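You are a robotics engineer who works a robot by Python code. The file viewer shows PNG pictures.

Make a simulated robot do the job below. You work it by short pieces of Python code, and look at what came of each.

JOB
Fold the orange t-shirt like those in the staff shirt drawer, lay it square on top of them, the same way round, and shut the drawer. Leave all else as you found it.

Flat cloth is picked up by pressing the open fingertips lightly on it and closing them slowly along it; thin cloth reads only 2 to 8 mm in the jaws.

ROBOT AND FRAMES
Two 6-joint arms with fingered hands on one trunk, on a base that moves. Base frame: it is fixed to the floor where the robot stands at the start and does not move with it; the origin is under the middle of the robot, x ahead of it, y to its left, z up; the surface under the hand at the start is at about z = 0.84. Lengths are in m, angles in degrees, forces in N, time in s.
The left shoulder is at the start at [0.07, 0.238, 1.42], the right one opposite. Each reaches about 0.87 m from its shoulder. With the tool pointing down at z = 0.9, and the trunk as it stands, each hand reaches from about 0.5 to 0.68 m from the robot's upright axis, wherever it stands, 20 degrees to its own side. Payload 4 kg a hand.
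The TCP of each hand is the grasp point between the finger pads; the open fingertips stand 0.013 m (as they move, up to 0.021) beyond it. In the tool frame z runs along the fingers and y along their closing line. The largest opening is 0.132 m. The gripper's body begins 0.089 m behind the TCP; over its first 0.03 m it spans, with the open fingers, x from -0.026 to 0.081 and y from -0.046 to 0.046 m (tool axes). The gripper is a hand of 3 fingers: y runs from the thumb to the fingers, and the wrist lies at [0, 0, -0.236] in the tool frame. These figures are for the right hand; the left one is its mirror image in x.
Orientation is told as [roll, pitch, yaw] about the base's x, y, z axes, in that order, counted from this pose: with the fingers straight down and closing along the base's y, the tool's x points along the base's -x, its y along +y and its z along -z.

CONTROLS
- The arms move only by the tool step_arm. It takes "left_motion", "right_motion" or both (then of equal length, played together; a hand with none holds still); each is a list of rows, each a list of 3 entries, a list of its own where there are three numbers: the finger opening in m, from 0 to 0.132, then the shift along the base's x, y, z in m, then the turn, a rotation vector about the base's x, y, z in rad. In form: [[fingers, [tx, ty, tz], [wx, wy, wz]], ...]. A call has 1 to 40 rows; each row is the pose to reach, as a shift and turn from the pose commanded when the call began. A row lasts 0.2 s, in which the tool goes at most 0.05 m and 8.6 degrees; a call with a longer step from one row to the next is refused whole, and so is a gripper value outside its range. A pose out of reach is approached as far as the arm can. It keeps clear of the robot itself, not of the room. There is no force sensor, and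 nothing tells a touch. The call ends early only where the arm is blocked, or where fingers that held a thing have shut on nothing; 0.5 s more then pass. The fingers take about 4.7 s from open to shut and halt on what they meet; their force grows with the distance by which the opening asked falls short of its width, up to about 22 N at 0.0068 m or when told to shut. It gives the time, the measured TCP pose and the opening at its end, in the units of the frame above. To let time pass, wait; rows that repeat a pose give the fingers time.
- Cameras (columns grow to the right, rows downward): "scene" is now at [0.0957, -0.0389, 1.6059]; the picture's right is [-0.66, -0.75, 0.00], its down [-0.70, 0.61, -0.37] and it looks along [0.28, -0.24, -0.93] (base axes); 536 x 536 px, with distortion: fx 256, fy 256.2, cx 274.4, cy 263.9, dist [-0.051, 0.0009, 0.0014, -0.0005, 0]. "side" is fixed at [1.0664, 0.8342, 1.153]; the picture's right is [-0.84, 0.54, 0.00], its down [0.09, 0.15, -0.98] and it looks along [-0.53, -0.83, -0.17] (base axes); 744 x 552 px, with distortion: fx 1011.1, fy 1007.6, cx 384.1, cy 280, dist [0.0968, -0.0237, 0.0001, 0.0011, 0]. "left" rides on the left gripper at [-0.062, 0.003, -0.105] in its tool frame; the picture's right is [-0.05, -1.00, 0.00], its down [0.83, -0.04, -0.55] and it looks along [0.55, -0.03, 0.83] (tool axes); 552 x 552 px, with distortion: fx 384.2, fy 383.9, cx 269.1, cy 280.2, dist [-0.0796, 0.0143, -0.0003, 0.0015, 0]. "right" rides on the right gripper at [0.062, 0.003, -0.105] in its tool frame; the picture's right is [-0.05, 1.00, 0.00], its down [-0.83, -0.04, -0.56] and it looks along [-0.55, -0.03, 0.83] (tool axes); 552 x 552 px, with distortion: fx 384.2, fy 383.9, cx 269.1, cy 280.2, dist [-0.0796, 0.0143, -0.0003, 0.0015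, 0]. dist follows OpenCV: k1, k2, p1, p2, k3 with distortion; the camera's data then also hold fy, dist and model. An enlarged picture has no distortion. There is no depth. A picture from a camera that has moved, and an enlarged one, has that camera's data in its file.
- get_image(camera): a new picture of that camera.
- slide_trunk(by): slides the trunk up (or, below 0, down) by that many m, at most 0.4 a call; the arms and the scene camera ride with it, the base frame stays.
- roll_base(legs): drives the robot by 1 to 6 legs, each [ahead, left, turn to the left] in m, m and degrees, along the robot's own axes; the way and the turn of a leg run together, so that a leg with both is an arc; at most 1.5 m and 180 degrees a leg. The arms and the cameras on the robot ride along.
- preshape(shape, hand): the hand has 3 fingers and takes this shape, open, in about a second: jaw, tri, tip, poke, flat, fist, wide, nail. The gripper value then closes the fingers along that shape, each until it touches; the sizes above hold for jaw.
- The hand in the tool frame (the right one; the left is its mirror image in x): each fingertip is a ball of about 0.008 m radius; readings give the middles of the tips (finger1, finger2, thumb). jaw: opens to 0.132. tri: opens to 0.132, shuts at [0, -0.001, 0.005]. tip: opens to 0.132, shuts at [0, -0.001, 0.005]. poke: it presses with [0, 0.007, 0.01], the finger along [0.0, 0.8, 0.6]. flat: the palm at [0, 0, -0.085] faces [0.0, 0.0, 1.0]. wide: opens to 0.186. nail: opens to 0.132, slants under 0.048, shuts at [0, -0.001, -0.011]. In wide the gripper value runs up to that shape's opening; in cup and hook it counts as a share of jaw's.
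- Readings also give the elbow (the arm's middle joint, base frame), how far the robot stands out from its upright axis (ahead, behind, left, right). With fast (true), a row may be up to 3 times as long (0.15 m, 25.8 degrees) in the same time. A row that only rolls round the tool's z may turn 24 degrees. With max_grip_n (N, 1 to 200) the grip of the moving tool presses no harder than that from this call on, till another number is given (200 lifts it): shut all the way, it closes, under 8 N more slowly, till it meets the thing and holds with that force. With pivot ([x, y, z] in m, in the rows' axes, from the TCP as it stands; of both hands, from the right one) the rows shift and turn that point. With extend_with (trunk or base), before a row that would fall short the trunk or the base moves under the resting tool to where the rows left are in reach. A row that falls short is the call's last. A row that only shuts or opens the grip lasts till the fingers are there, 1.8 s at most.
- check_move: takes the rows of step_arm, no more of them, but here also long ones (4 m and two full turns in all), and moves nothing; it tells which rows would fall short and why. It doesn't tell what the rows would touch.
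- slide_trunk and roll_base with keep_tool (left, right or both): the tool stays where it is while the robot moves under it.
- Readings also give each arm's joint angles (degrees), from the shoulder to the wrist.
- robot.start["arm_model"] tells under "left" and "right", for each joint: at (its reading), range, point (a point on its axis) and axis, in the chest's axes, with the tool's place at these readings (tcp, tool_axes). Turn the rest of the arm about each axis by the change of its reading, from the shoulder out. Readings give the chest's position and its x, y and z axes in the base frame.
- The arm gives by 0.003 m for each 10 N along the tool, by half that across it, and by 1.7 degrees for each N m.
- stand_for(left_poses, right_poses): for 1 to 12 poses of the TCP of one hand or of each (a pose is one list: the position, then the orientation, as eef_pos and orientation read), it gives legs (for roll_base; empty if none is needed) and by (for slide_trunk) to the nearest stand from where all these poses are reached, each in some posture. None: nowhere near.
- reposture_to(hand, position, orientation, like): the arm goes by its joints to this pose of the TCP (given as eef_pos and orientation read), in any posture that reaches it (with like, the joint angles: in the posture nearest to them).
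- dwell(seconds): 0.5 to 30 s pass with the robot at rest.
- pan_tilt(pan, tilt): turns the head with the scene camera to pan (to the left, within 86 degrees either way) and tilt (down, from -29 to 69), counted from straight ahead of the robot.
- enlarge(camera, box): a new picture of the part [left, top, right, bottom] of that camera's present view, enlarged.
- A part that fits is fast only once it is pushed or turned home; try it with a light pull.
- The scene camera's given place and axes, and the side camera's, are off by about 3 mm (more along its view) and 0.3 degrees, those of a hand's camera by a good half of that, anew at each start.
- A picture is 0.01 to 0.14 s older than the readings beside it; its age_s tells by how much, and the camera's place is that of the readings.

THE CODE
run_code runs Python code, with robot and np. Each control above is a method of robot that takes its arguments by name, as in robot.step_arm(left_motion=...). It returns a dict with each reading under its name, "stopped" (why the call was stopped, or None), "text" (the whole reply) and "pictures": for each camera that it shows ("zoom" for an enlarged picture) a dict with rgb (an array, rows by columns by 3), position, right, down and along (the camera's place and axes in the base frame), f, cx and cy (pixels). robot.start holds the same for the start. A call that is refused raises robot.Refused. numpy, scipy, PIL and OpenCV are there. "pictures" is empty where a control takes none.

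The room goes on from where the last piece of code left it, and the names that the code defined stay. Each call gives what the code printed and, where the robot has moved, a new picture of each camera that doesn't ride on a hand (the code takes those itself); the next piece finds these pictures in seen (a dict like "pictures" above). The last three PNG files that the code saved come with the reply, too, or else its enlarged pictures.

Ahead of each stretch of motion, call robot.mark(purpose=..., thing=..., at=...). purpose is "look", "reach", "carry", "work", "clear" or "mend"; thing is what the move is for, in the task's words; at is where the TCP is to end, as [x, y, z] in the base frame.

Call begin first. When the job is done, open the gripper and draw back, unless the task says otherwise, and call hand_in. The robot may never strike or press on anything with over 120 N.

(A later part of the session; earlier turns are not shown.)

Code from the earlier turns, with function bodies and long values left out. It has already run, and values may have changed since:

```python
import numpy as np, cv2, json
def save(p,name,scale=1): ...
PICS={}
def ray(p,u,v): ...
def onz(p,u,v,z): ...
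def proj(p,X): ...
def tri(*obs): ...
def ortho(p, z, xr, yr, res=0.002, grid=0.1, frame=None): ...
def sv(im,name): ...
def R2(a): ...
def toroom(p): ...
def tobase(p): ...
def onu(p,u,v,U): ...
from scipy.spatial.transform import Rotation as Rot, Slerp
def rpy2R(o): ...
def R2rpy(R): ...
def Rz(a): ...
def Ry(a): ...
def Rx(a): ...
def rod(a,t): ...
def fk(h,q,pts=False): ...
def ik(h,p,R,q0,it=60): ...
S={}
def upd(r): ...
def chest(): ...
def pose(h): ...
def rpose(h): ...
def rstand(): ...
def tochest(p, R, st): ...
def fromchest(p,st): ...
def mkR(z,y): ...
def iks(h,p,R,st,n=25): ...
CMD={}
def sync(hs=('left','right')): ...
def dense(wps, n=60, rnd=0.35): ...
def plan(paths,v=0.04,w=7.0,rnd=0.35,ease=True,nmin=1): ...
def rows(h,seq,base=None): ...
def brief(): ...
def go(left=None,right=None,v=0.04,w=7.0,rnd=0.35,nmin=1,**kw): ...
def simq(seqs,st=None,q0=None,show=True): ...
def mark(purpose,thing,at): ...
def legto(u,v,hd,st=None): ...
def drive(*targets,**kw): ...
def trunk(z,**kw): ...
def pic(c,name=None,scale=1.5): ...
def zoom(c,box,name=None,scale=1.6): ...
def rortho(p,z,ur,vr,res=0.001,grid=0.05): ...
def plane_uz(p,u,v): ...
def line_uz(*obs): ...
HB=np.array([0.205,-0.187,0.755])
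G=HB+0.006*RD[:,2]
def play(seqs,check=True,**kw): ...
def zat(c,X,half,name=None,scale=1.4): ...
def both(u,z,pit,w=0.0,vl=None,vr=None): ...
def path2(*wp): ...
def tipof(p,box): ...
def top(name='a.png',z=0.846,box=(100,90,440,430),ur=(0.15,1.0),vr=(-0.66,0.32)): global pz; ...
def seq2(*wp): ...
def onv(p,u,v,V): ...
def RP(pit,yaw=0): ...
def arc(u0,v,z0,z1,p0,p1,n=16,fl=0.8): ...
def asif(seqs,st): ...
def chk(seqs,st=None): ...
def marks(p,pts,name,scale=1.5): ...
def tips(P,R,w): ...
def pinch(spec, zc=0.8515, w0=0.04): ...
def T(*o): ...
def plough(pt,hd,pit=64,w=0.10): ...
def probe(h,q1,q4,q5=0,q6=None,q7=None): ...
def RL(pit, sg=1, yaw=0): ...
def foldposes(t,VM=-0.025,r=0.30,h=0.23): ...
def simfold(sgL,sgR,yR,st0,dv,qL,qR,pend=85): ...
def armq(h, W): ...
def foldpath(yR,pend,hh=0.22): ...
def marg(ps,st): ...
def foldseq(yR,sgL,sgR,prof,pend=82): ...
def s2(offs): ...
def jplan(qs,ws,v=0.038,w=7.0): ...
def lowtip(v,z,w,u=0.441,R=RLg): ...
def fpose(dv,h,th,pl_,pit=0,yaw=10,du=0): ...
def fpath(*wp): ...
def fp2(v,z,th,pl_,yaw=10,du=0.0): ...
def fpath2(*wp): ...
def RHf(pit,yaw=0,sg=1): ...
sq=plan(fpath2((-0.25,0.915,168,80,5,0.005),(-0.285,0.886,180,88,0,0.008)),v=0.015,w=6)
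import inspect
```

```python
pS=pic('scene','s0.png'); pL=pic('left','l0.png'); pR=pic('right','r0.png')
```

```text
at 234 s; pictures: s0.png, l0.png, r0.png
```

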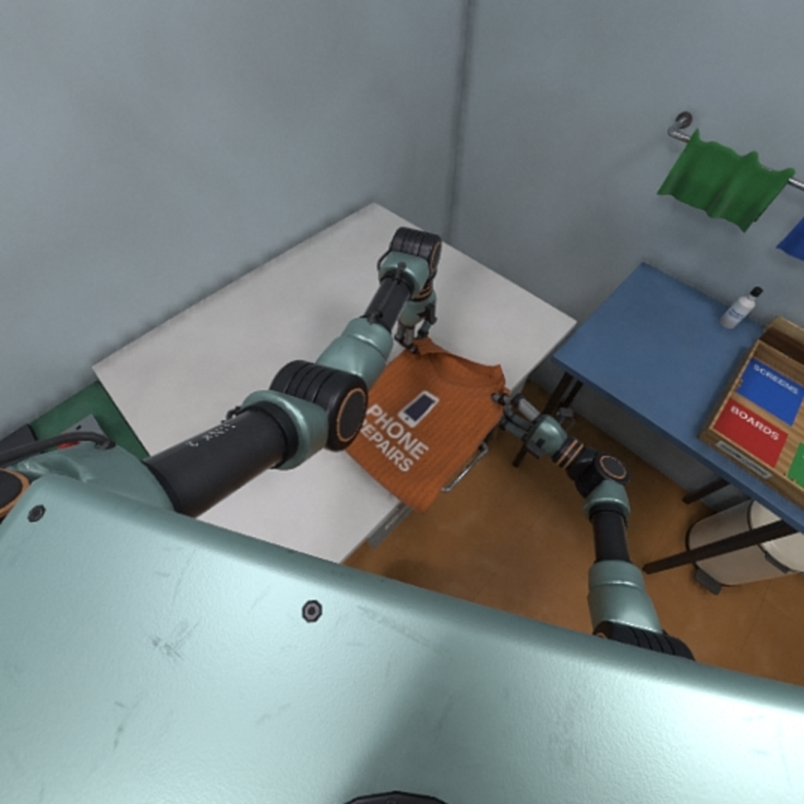

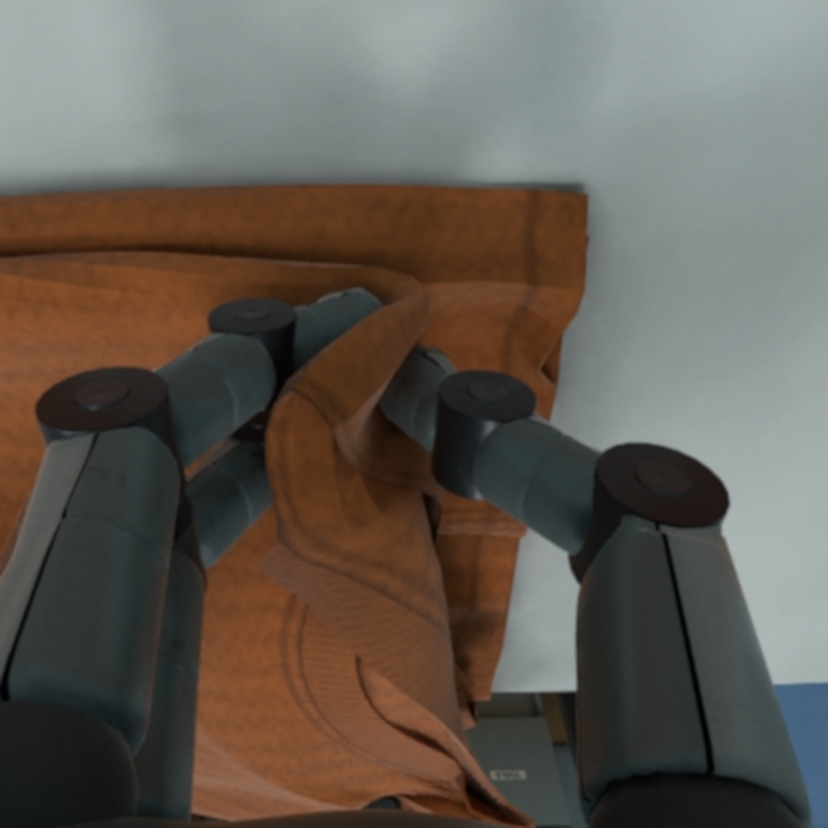

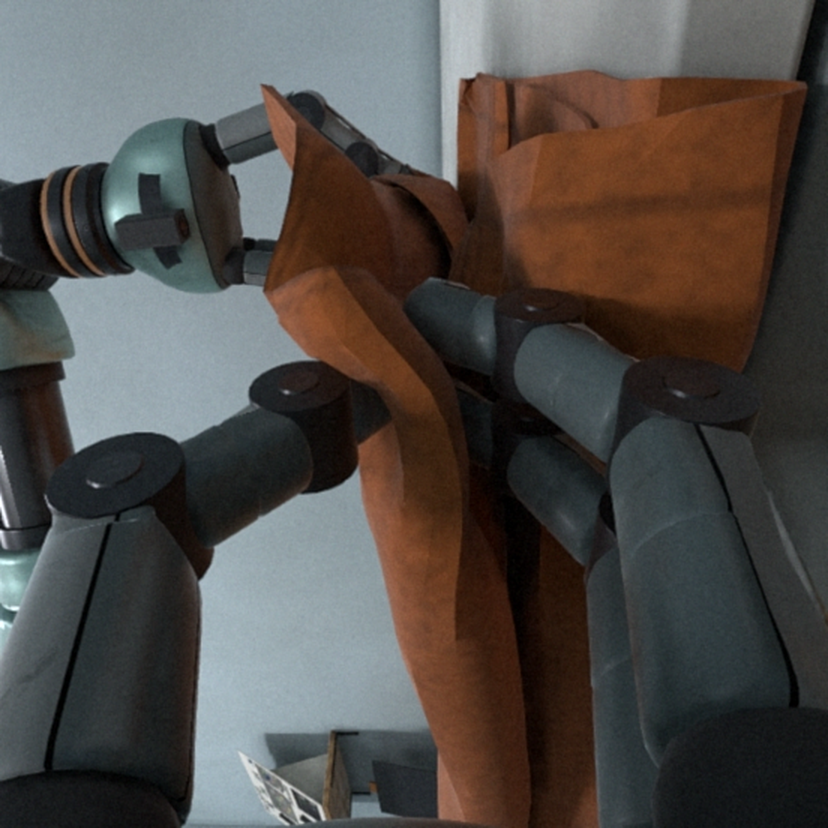

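```python
pD=pic('side','d0.png',1.3)
def pxof(pc,pt):
    return proj(pc,tobase(np.array(pt,float)))
print(pxof(pS,(0.34,-0.17,0.86)),pxof(pD,(0.34,-0.17,0.86)))
c=pxof(pS,(0.34,-0.17,0.86)); c=np.array(c).ravel()
top('a.png',0.865,(c[0]-110,c[1]-110,c[0]+110,c[1]+110),(0.1,0.6),(-0.45,0.08))
c=np.array(pxof(pD,(0.34,-0.17,0.86))).ravel()
zoom('side',(c[0]-170,c[1]-110,c[0]+170,c[1]+90),'z.png')
```

```text
[[279.6822 274.5361   0.7666]] [[436.1703 322.8591   1.3634]]
at 234 s; pictures: d0.png, a.png, z.png
```

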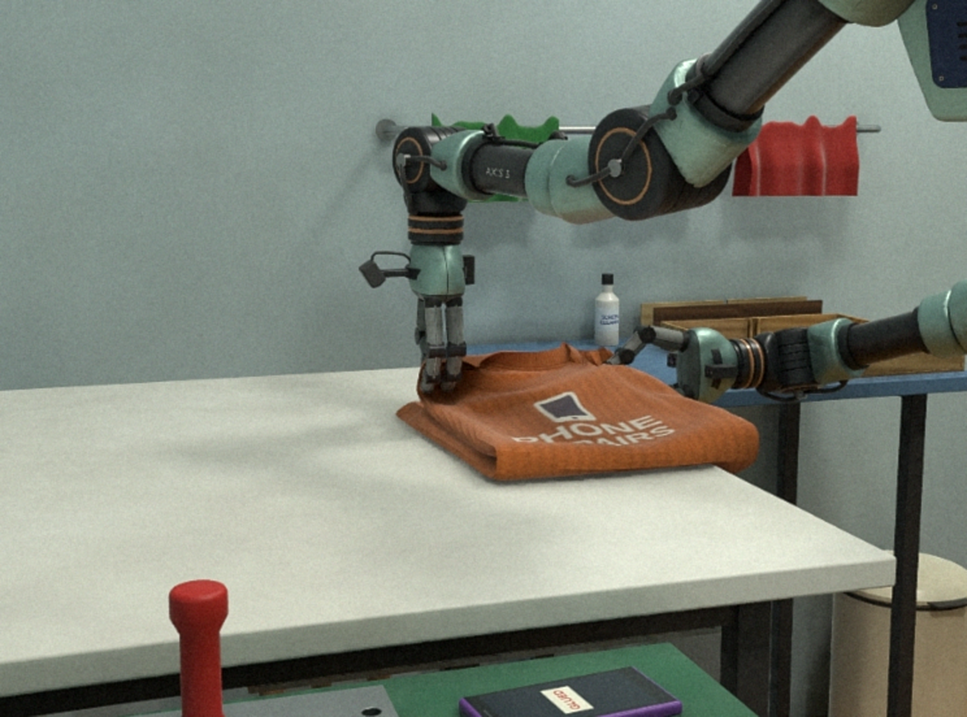

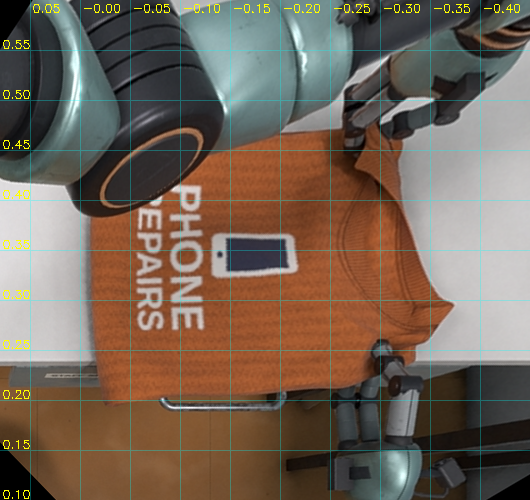

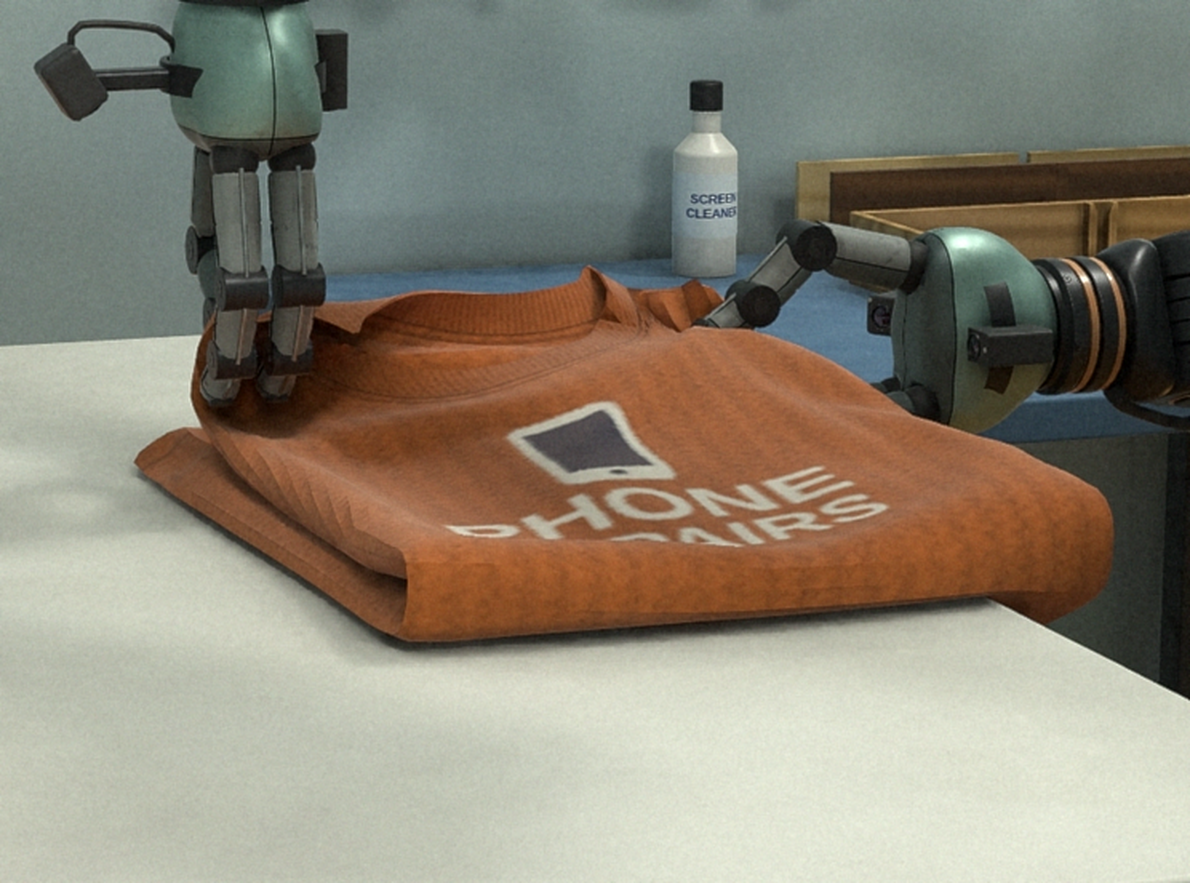

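```python
def rz(p,u,v,k,z): return toroom(onz(p,u/k,v/k,z)).round(3)
for z in (0.835,0.845,0.855):
    print(z,'near hem corner',rz(pR,805,82,1.5,z),'near edge',rz(pR,748,370,1.5,z),'far hem',rz(pL,587,192,1.5,z),rz(pL,0,195,1.5,z))
for z in (0.87,0.885):
    print(z,'upper far',rz(pL,370,265,1.5,z),rz(pL,0,257,1.5,z))
def tips(h):
    return {k:toroom(np.array(v)).round(3) for k,v in S[h+'_fingertips'].items()} if isinstance(S.get(h+'_fingertips'),dict) else [k for k in S if 'tip' in k]
print(tips('left'),tips('right'))
```

```text
0.835 near hem corner [ 0.213 -0.347  0.835] near edge [ 0.209 -0.31   0.835] far hem [ 0.48  -0.336  0.835] [ 0.474 -0.177  0.835]
0.845 near hem corner [ 0.197 -0.348  0.845] near edge [ 0.194 -0.318  0.845] far hem [ 0.482 -0.333  0.845] [ 0.476 -0.183  0.845]
0.855 near hem corner [ 0.181 -0.349  0.855] near edge [ 0.178 -0.327  0.855] far hem [ 0.484 -0.329  0.855] [ 0.478 -0.19   0.855]
0.87 upper far [ 0.469 -0.278  0.87 ] [ 0.468 -0.195  0.87 ]
0.885 upper far [ 0.474 -0.278  0.885] [ 0.473 -0.205  0.885]
['left_fingertips', 'right_fingertips'] ['left_fingertips', 'right_fingertips']
at 234 s; pictures: none, as the robot has not moved
```

```python
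pr,Rr,_=CMD['right'];pl,Rl,_=CMD['left']
sr=[(pr,Rr,0.012),(pr,Rr,0.018),(pr+[0,0,0.001],Rr,0.024),(pr+[0,0,0.002],Rr,0.028)]
old=CMD['right'];CMD['right']=sr[-1]
sr+=plan({'right':[(pr+[-0.05,0,0.002],Rr,0.03),(pr+[-0.09,0,0.015],Rr,0.03)]},v=0.022)['right'];CMD['right']=old
simq({'right':sr})
mark('clear','orange t-shirt',sr[-1][0])
play({'right':sr});brief()
pD=zoom('side',(266,213,606,413),'z.png');pR=pic('right','r0.png');pL=pic('left','l0.png')
```

```text
right n 10 maxerr 0.0000 maxstep 2.7 min [ -1.   1.   0.  63. 101. -65.  69.] max [  8.  12.   0.  74. 110. -63.  72.] end [ -1.  12.   0.  74. 110. -65.  72.]
left [ 0.4495 -0.2854  0.8909] rpy [-2.2 -0.1  0.2] w 0.0064 err [-0.0005 -0.0004 -0.0001] q [46.1, -9.6, 0.0, 48.2, -6.0, -92.5, 157.6]
right [ 0.1502 -0.2896  0.9011] rpy [-90.1  -0.1  90.1] w 0.0297 err [-0.0008  0.0004  0.0001] q [-1.8, 12.3, 0.0, 75.6, 110.5, -65.2, 72.4]
stand [  0.0125   0.2098 -61.       1.3301] t 237.3 stopped None
at 238 s; pictures: scene, side, z.png, r0.png, l0.png
```

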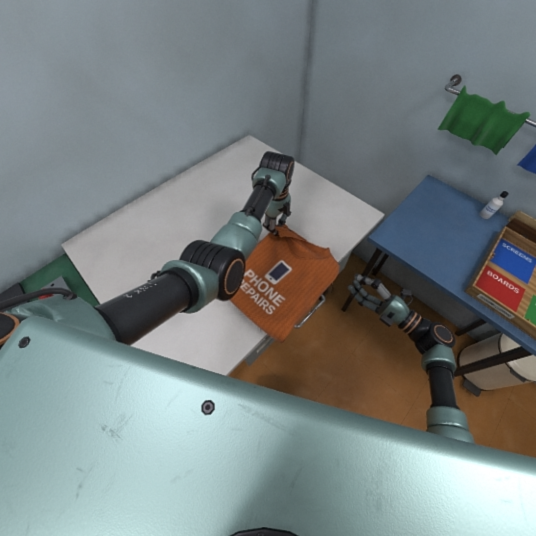

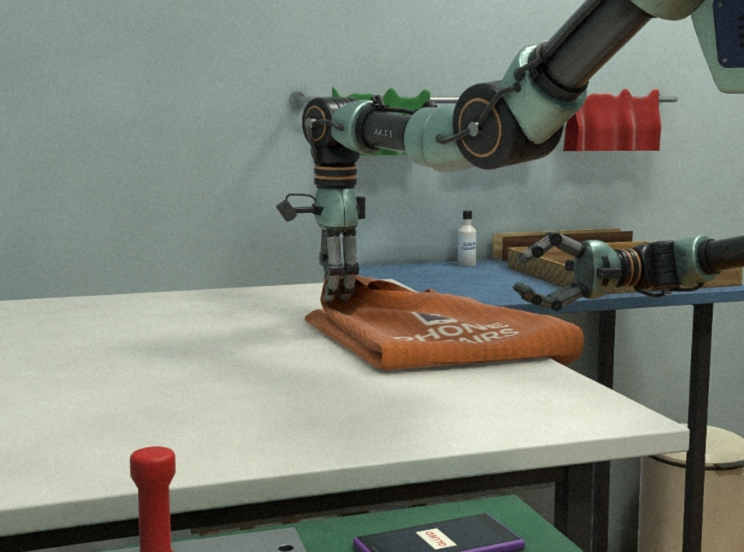

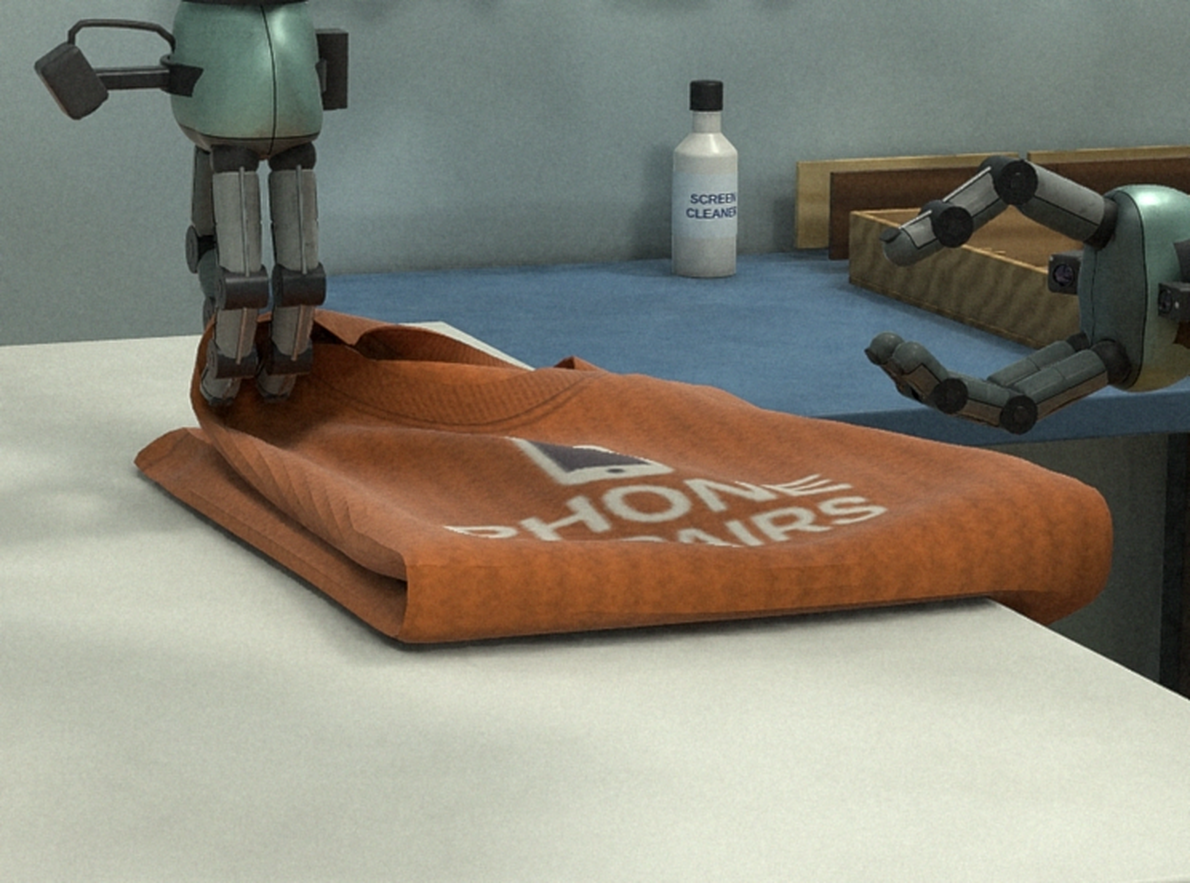

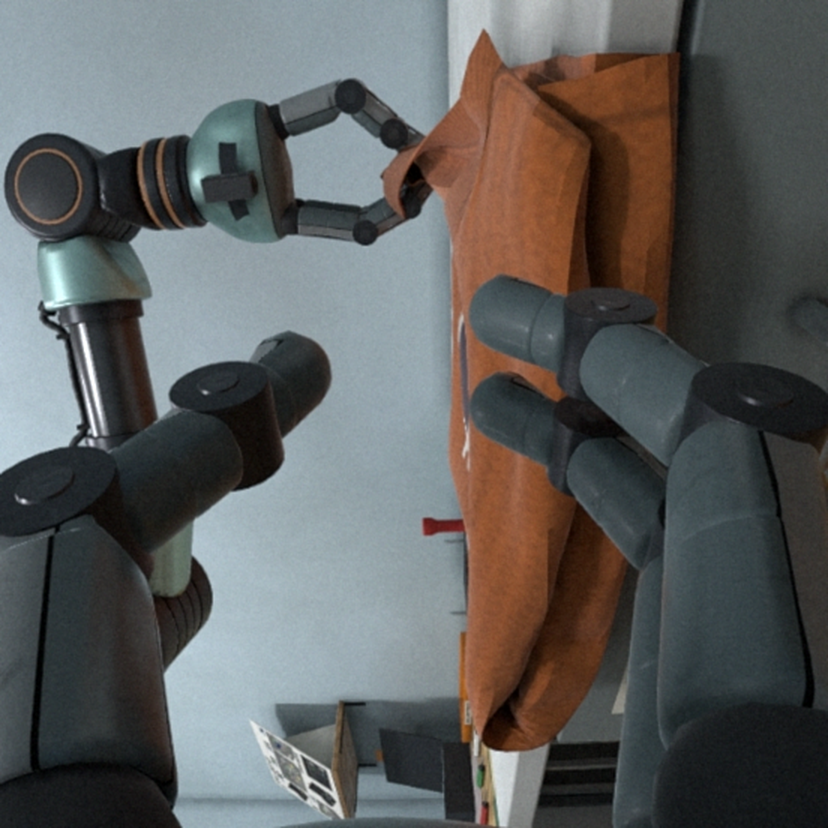

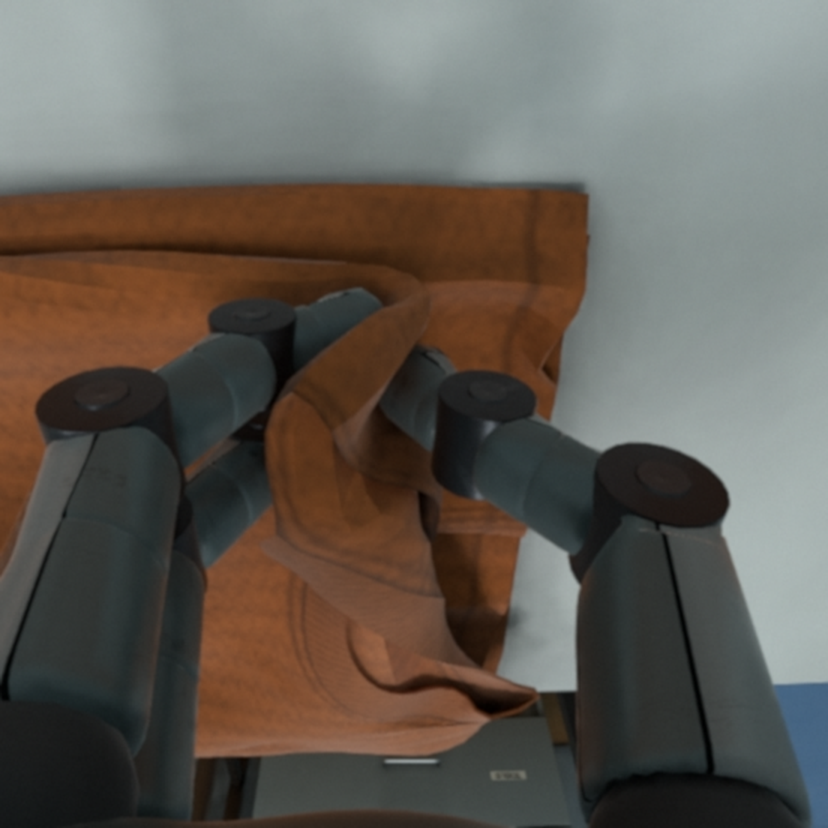

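```python
pl,Rl,_=CMD['left']
def byF(F,R,w): return (np.array(F,float)-R@np.array([0,w/2+0.008,0.005]),R,w)
F0=pl+Rl@np.array([0,0.0064/2+0.008,0.005]);print(F0, np.abs(plough((0,0,0),-90,64)[1]-RL(64,-1)).max())
n=13;sl=[]
for i in range(1,n+1):
    t=i/n;w=0.012+(0.08-0.012)*(i-1)/(n-1);s=t*t*(3-2*t)
    sl.append(byF(F0+np.array([0.002,-0.010,0.870-F0[2]])*s,RL(88-20*s,-1),w))
simq({'left':sl})
mark('clear','orange t-shirt',sl[-1][0])
play({'left':sl});brief()
pD=zoom('side',(266,213,606,413),'z.png');pR=pic('right','r0.png');pL=pic('left','l0.png')
```

```text
[ 0.45   -0.274   0.8856] 2.2204460492503128e-16
left n 13 maxerr 0.0000 maxstep 3.1 min [ 37. -10.   0.  45.  -6. -92. 155.] max [ 48.  -8.   0.  60.   3. -78. 158.] end [ 38.  -8.   0.  60.   3. -78. 155.]
left [ 0.4517 -0.3265  0.8929] rpy [-22.   -0.1   0. ] w 0.0783 err [-0.0003  0.0001  0.0003] q [37.1, -8.3, 0.0, 61.4, 2.5, -78.6, 154.7]
right [ 0.1506 -0.2897  0.9011] rpy [-90.1  -0.1  90.1] w 0.0297 err [-0.0004  0.0003  0.0001] q [-1.7, 12.3, 0.0, 75.5, 110.5, -65.2, 72.4]
stand [  0.0125   0.2098 -61.       1.3301] t 241.1 stopped None
at 244 s; pictures: scene, side, z.png, r0.png, l0.png
```

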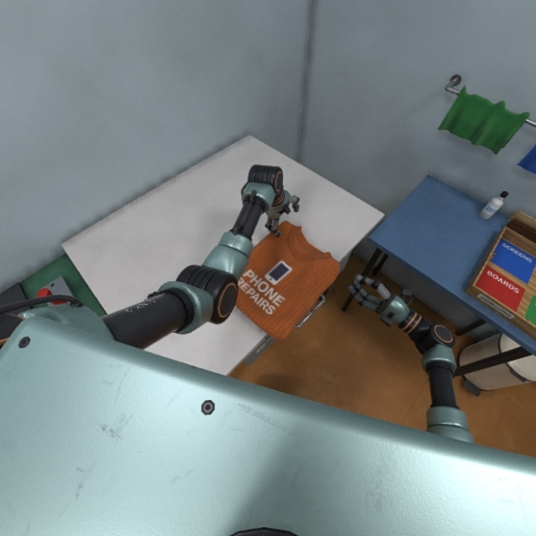

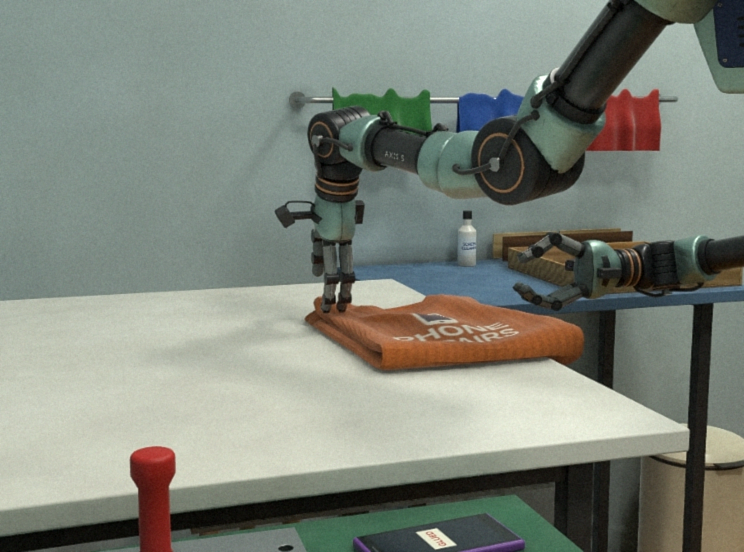

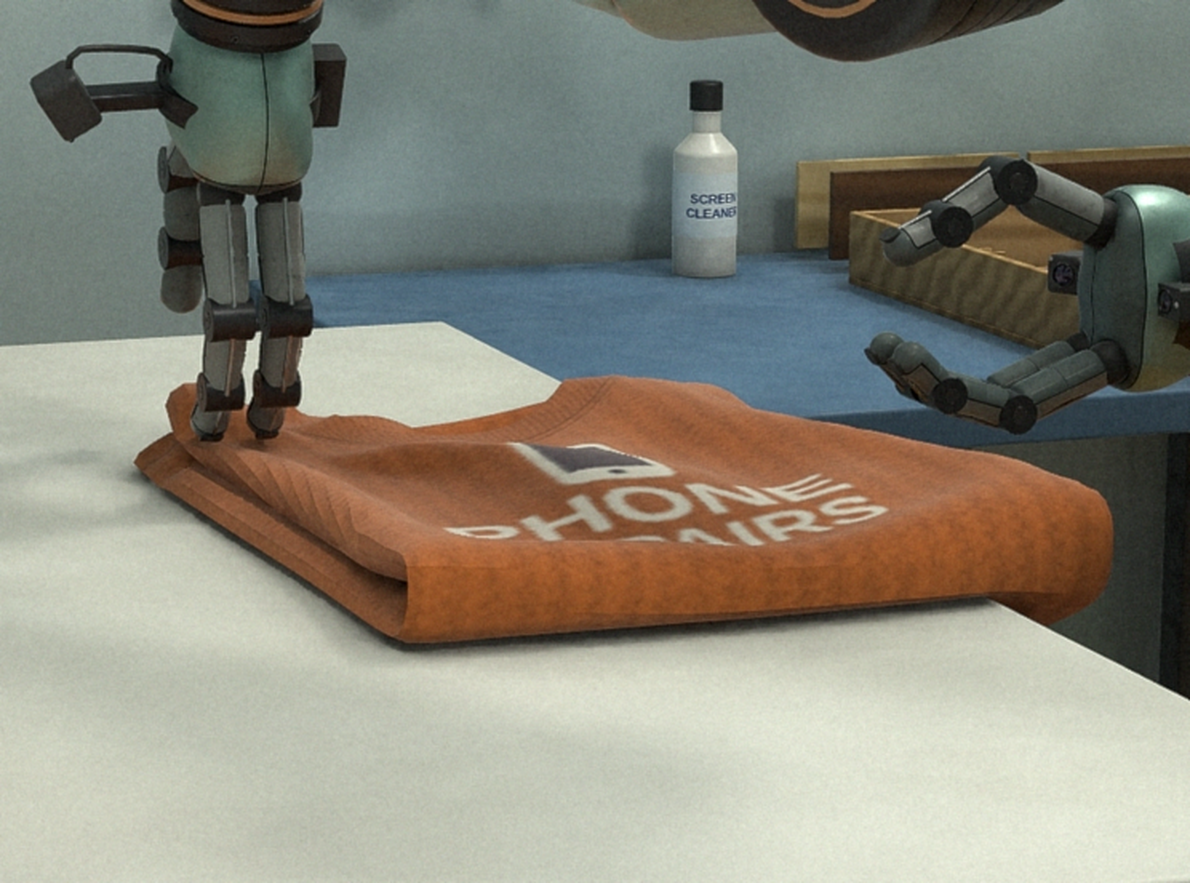

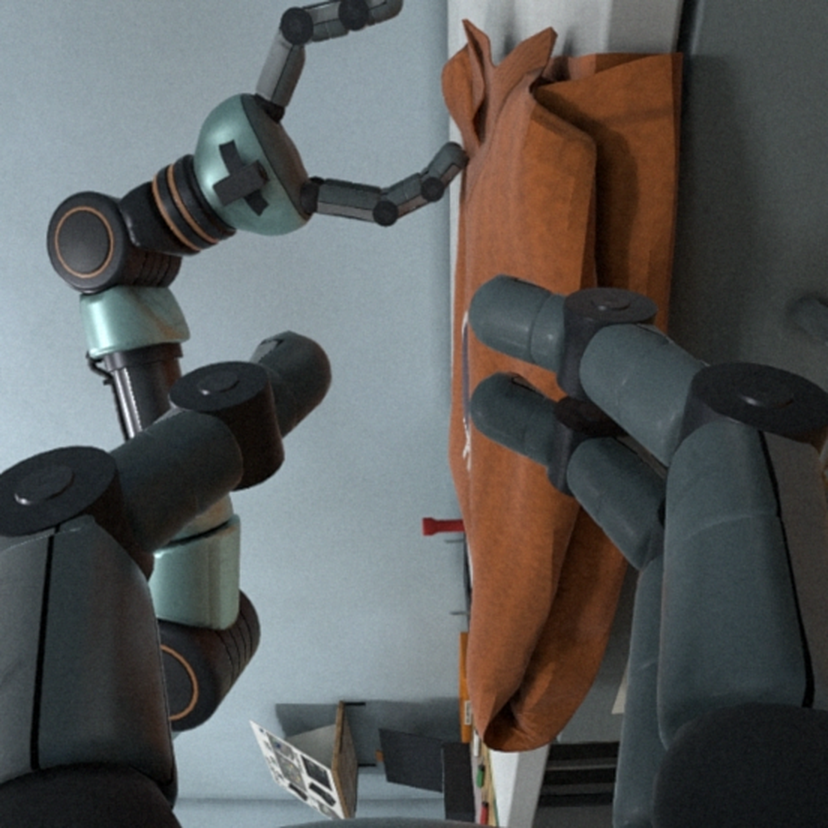

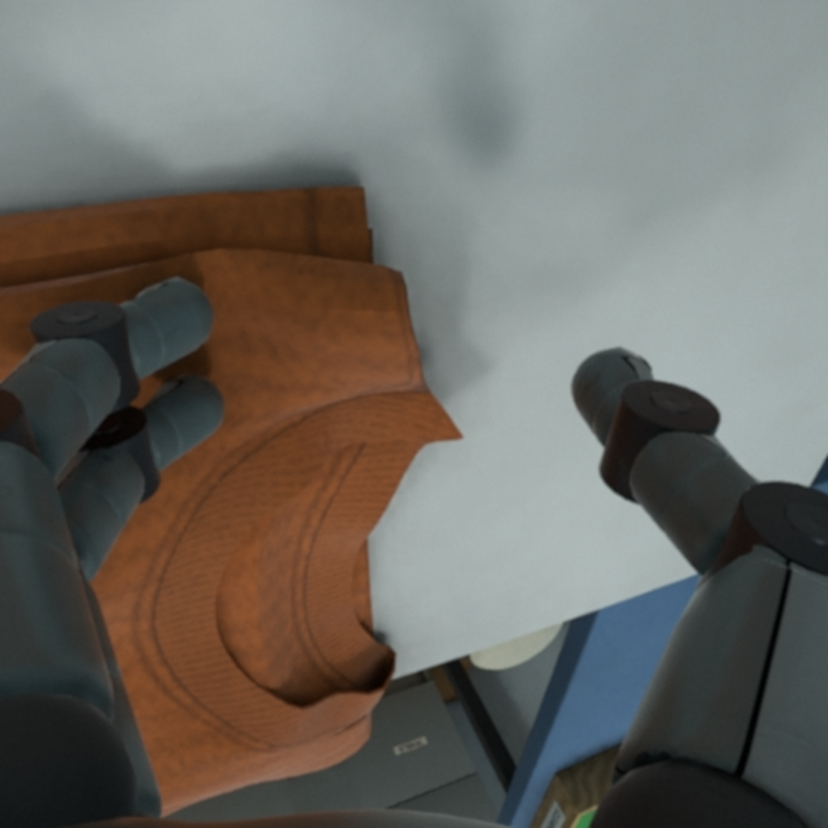

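```python
brief()
print(G,HB,[k for k in PICS])
print(robot.start['arm_model']['right'])
```

```text
left [ 0.4517 -0.3265  0.8929] rpy [-22.   -0.1   0. ] w 0.0783 err [-0.0003  0.0001  0.0003] q [37.1, -8.3, 0.0, 61.4, 2.5, -78.6, 154.7]
right [ 0.1506 -0.2897  0.9011] rpy [-90.1  -0.1  90.1] w 0.0297 err [-0.0004  0.0003  0.0001] q [-1.7, 12.3, 0.0, 75.5, 110.5, -65.2, 72.4]
stand [  0.0125   0.2098 -61.       1.3301] t 241.1 stopped None
[ 0.2102 -0.187   0.752 ] [ 0.205 -0.187  0.755] ['s0', 'side0', 'sR', 'sL', 'l0', 'r0', 'c0', 'cz1', 'cz2', 'l1', 'side1', 'r1', 'c1', 'cz3', 'l2', 'c2', 'l3', 'c3', 'l4', 'cz4', 't0', 'tz0', 'tz1', 'l5', 'side2', 'r2', 't1', 'tz2', 'r3', 'd0', 'dz0', 'r4', 'd1', 'dz1', 'sz1', 'dz2', 'r5']
{'at': [-15.42, 56.16, 0.0, 118.82, 53.22, -91.44, -66.34], 'range': [[-66.0, 170.0], [-23.0, 147.0], [0.0, 0.0], [2.0, 144.0], [-164.0, 164.0], [-115.0, 115.0], [-172.0, 172.0]], 'point': [[0.0671, -0.1666, 0.0007], [0.0671, -0.2364, 0.0008], [0.053, -0.3164, -0.0508], [0.0488, -0.5028, -0.179], [0.1514, -0.4842, -0.1942], [0.3478, -0.3983, -0.1883], [0.348, -0.3984, -0.2433]], 'axis': [[0.0, -1.0, 0.0009], [-0.9645, 0.0002, 0.264], [0.0, 0.0, 0.0], [0.2193, -0.5561, 0.8016], [0.9159, 0.4004, 0.0273], [0.4005, -0.9163, 0.0017], [0.0026, -0.0007, -1.0]], 'slides': [False, False, False, False, False, False, False], 'tcp': [0.3485, -0.3985, -0.4247], 'tool_axes': [[-1.0, 0.0008, -0.0026], [0.0008, 1.0, -0.0007], [0.0026, -0.0007, -1.0]]}
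at 244 s; pictures: none, as the robot has not moved
```

```python
def bestq(h,p,R,st):
    Q=iks(h,p,R,st,12)
    return [q.round(0).tolist() for q in Q]
for sg in (1,-1):
  for tz in (1.17,1.24):
    st=(-0.477,0.06,0,tz)
    for d in (0,0.2,0.36):
        print('drawer sg',sg,tz,d,bestq('right',G-[d,0,0],RHf(18,0,sg),st))
print()
for sg in (1,-1):
    st=(-0.45,-0.175,0,1.27)
    for nm,p,pit in (('grip',(0.2315,0.839),32),('lay',(0.0,0.82),58)):
        print(nm,sg,'L',bestq('left',(p[0],-0.055,p[1]),Rz(-20)@RHf(pit,0,sg),st),'R',bestq('right',(p[0],-0.295,p[1]),Rz(20)@RHf(pit,0,sg),st))
```

```text
drawer sg 1 1.17 0 [[8.0, 1.0, 0.0, 81.0, 2.0, -17.0, -1.0]]
drawer sg 1 1.17 0.2 [[-28.0, 3.0, 0.0, 114.0, -2.0, -15.0, 4.0]]
drawer sg 1 1.17 0.36 [[-57.0, 4.0, 0.0, 125.0, 31.0, 4.0, -28.0], [-57.0, 4.0, 0.0, 125.0, -148.0, -4.0, 151.0]]
drawer sg 1 1.24 0 [[11.0, 1.0, 0.0, 64.0, 10.0, -4.0, -9.0]]
drawer sg 1 1.24 0.2 [[-25.0, 2.0, 0.0, 99.0, -4.0, -3.0, 6.0]]
drawer sg 1 1.24 0.36 [[-50.0, 2.0, 0.0, 109.0, 6.0, 13.0, -3.0]]
drawer sg -1 1.17 0 []
drawer sg -1 1.17 0.2 []
drawer sg -1 1.17 0.36 [[-57.0, 4.0, 0.0, 125.0, 31.0, 4.0, 152.0], [-57.0, 4.0, 0.0, 125.0, -148.0, -4.0, -29.0]]
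drawer sg -1 1.24 0 [[11.0, 1.0, 0.0, 64.0, 10.0, -4.0, 171.0]]
drawer sg -1 1.24 0.2 []
drawer sg -1 1.24 0.36 []

grip 1 L [[14.0, -7.0, 0.0, 81.0, 18.0, -41.0, -30.0]] R [[14.0, -7.0, 0.0, 81.0, 18.0, -41.0, -30.0]]
lay 1 L [] R [[-15.0, -23.0, 0.0, 120.0, -6.0, -75.0, -32.0]]
grip -1 L [[14.0, -7.0, 0.0, 81.0, -162.0, 41.0, -30.0], [14.0, -7.0, 0.0, 81.0, 18.0, -41.0, 150.0]] R [[14.0, -7.0, 0.0, 81.0, -162.0, 41.0, -30.0], [14.0, -7.0, 0.0, 81.0, 18.0, -41.0, 150.0]]
lay -1 L [] R [[-15.0, -23.0, 0.0, 120.0, -6.0, -75.0, 148.0]]
at 244 s; pictures: none, as the robot has not moved
```

```python
def RG(pit,yaw): return Ry(pit)@Rz(yaw)@RHf(0)
stB=(-0.477,0.06,0,1.17)
RD=RHf(25);pre=HB-0.09*RD[:,2]
qR=ik('right',*tochest(pre,RD,stB),[0,2,0,90,0,-20,0])[0]
qL=ik('left',*tochest((0.08,0.21,0.93),RG(32,-20),stB),[0,-2,0,90,20,-40,-20])[0]
print(qR.round(0),qL.round(0))
def jpath(h,q0,q1,w0,w1,dp=np.zeros(3),n=20,st=None):
    cur=rstand() if st is None else st;Rc=Rz(cur[2]);L=[]
    for t in np.linspace(0,1,n+1)[1:]:
        p,R=fk(h,q0+(np.array(q1)-q0)*t);L.append((fromchest(p,cur)+dp*(1-t),Rc@R,w0+(w1-w0)*min(1,t*2)))
    return L
pl,Rl,wl=CMD['left'];pu=pl+[-0.005,0.005,0.06]
q1=ik('left',*tochest(pu,Rl,rstand()),S['left_joint angles'])[0]
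Lp=[(pl+(pu-pl)*t,Rl,wl) for t in (0.5,1)]+jpath('left',q1,qL,wl,0.06)
q0=np.array(S['right_joint angles'],float)
Rp=jpath('right',q0,qR,0.03,0.03,CMD['right'][0]-fromchest(fk('right',q0)[0],rstand()),n=22)
sq=plan({'left':Lp,'right':Rp},v=0.038,w=7.5,rnd=0)
for h in sq: print(h,np.array([s[0] for s in sq[h]])[::3].round(3))
simq(sq);chk(sq)
```

```text
[ -5.   2.   0. 108.   1. -38.   1.] [  3.  -3.   0. 130.  19. -77.  -7.]
left [[ 0.451 -0.326  0.905]
 [ 0.448 -0.319  0.956]
 [ 0.449 -0.311  0.967]
 [ 0.449 -0.299  0.981]
 [ 0.447 -0.285  0.997]
 [ 0.443 -0.269  1.016]
 [ 0.436 -0.25   1.038]
 [ 0.427 -0.229  1.062]
 [ 0.416 -0.208  1.086]]
right [[ 0.153 -0.289  0.897]
 [ 0.162 -0.287  0.875]
 [ 0.164 -0.295  0.857]
 [ 0.16  -0.312  0.847]
 [ 0.151 -0.334  0.847]
 [ 0.138 -0.361  0.858]
 [ 0.123 -0.388  0.879]
 [ 0.107 -0.413  0.91 ]
 [ 0.09  -0.432  0.947]]
left n 26 maxerr 0.0000 maxstep 7.5 min [  3.  -9.   0.  61.   2. -88.  -7.] max [ 38.  -3.   0. 130.  19. -77. 155.] end [  3.  -3.   0. 130.  19. -77.  -7.]
right n 26 maxerr 0.0000 maxstep 4.9 min [ -5.   2.   0.  75.   1. -65.   1.] max [ -1.  12.   0. 108. 110. -38.  72.] end [ -5.   2.   0. 108.   1. -38.   1.]
every row is in reach
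at 247 s; pictures: scene, side
```

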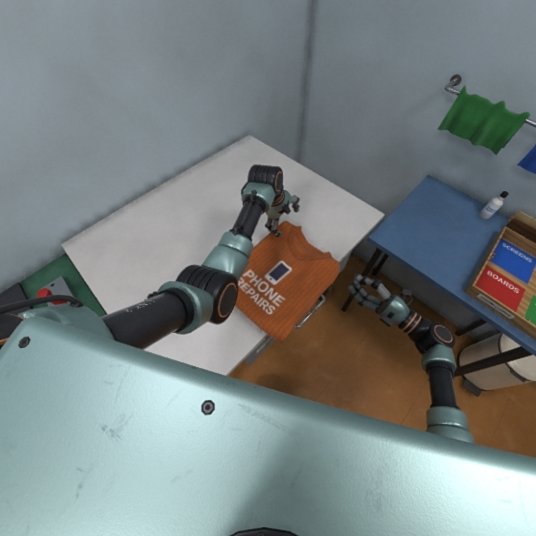

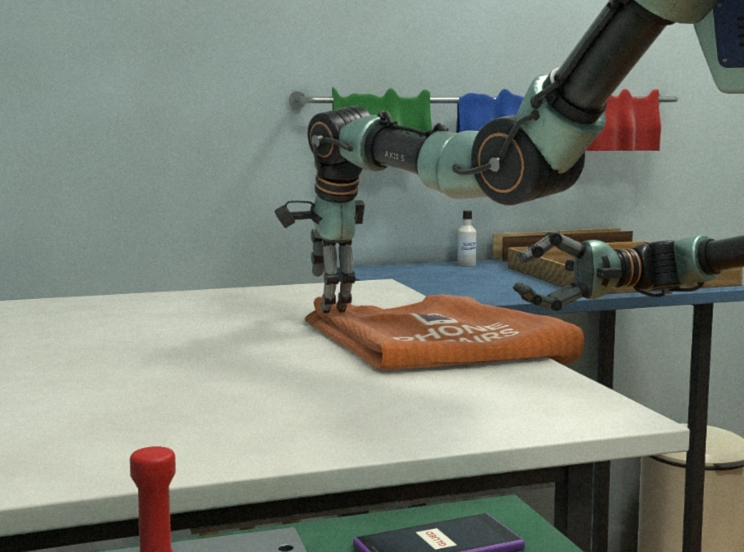

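```python
pr,Rr,_=CMD['right'];pe,Re,_=Rp[-1]
slr=Slerp([0,1],Rot.from_matrix([Rr,Re]))
Rp2=[(pr+(pe-pr)*t,slr(t).as_matrix(),0.03) for t in np.linspace(0,1,23)[1:]]
sq=plan({'left':Lp,'right':Rp2},v=0.038,w=7.5,rnd=0)
simq(sq)
mark('clear','orange t-shirt',sq['left'][-1][0])
play(sq);brief()
top('a.png',0.86,(170,165,390,385),(0.1,0.6),(-0.45,0.08))
pD=zoom('side',(266,213,606,413),'z.png')
```

```text
left n 26 maxerr 0.0000 maxstep 7.5 min [  3.  -9.   0.  61.   2. -88.  -7.] max [ 38.  -3.   0. 130.  19. -77. 155.] end [  3.  -3.   0. 130.  19. -77.  -7.]
right n 26 maxerr 0.0000 maxstep 5.2 min [ -5.   2.   0.  75.   1. -68.   1.] max [  3.  18.   0. 111. 110. -38.  72.] end [ -5.   2.   0. 108.   1. -38.   1.]
left [ 0.4132 -0.2039  1.0902] rpy [  59.4  -10.5 -168.2] w 0.0598 err [-0.0005  0.0007  0.0001] q [3.1, -3.2, 0.0, 130.8, 18.7, -77.6, -7.0]
right [ 0.0871 -0.4353  0.9531] rpy [  64.9   -0.3 -150.7] w 0.0297 err [-0.0005 -0.0002 -0.    ] q [-5.4, 2.6, 0.0, 109.2, 1.5, -38.7, 1.0]
stand [  0.0125   0.2098 -61.       1.3301] t 253.4 stopped None
at 253 s; pictures: scene, side, a.png, z.png
```

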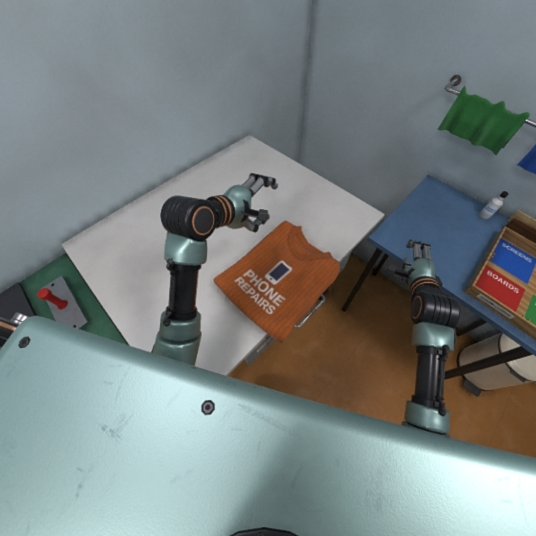

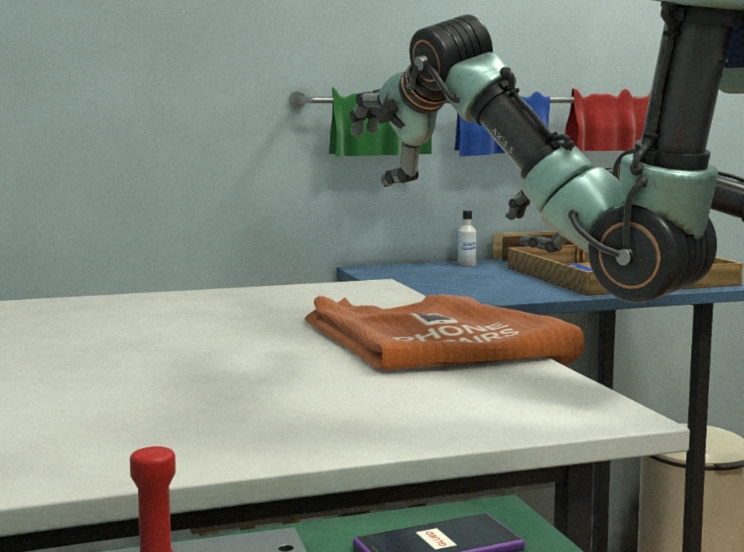

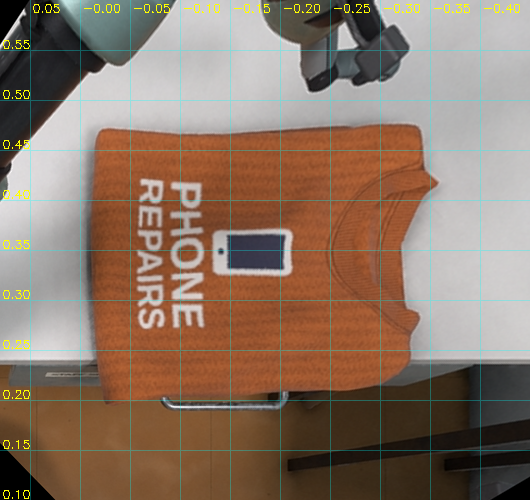

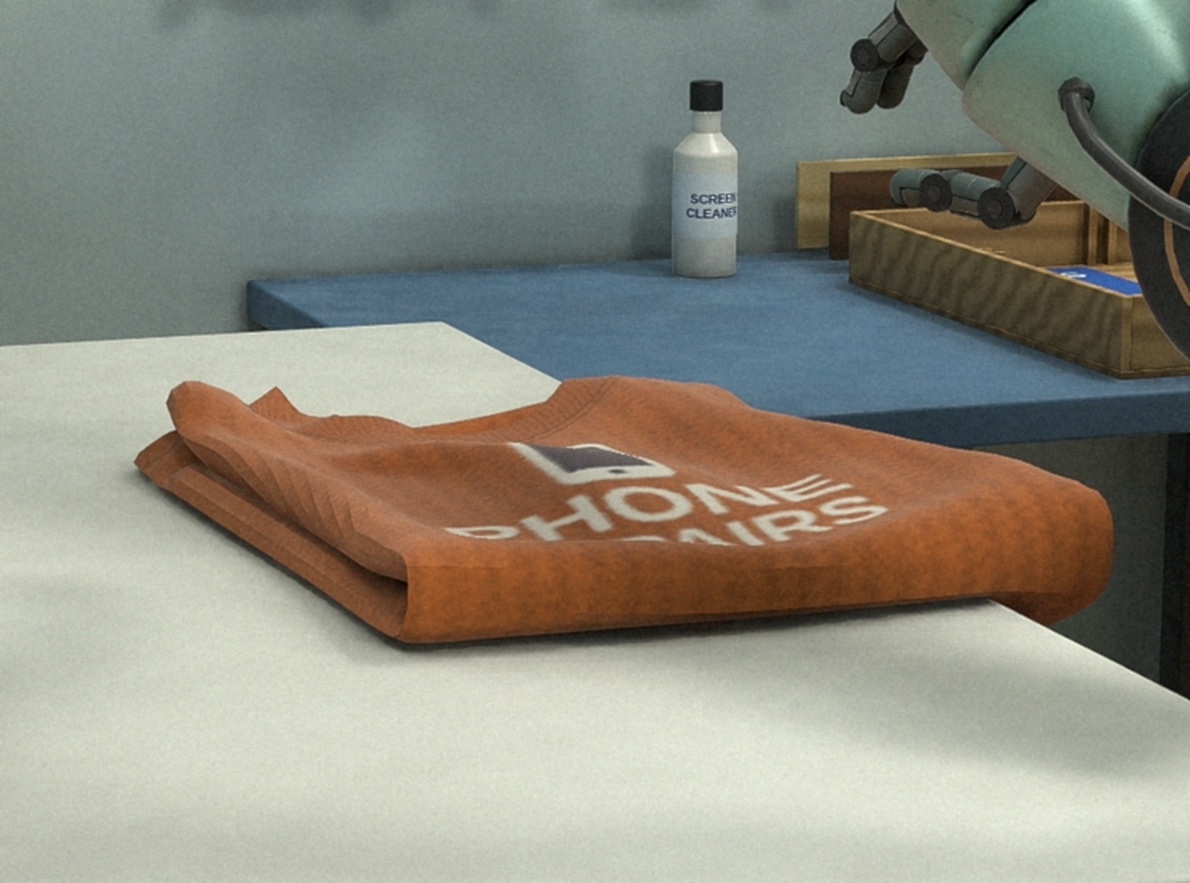

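```python
mark('reach','staff shirt drawer handle',pre)
drive(stB[:3]);brief()
trunk(1.17);upd(robot.pan_tilt(pan=-18,tilt=45));sync();brief()
pR=pic('right','r0.png');pS=pic('scene','s0.png')
```

```text
left [0.0702 0.1954 1.0909] rpy [  59.4  -10.5 -106.9] w 0.0598 err [0. 0. 0.] q [3.3, -3.2, 0.0, 130.7, 18.7, -77.6, -6.9]
right [ 0.1152 -0.2011  0.9533] rpy [ 64.8  -0.1 -89.6] w 0.0297 err [0. 0. 0.] q [-5.5, 2.5, 0.0, 109.3, 1.3, -39.0, 1.2]
stand [-0.4821  0.0464  0.5     1.3301] t 257.0 stopped None
left [0.0701 0.1958 0.931 ] rpy [  59.4  -10.6 -106.8] w 0.0598 err [0. 0. 0.] q [3.2, -3.3, 0.0, 130.7, 18.7, -77.6, -6.9]
right [ 0.1156 -0.2008  0.7932] rpy [ 64.7  -0.1 -89.6] w 0.0297 err [0. 0. 0.] q [-5.5, 2.5, 0.0, 109.2, 1.3, -38.9, 1.2]
stand [-0.4822  0.0462  0.5     1.1706] t 260.9 stopped None
at 261 s; pictures: scene, side, r0.png, s0.png
```

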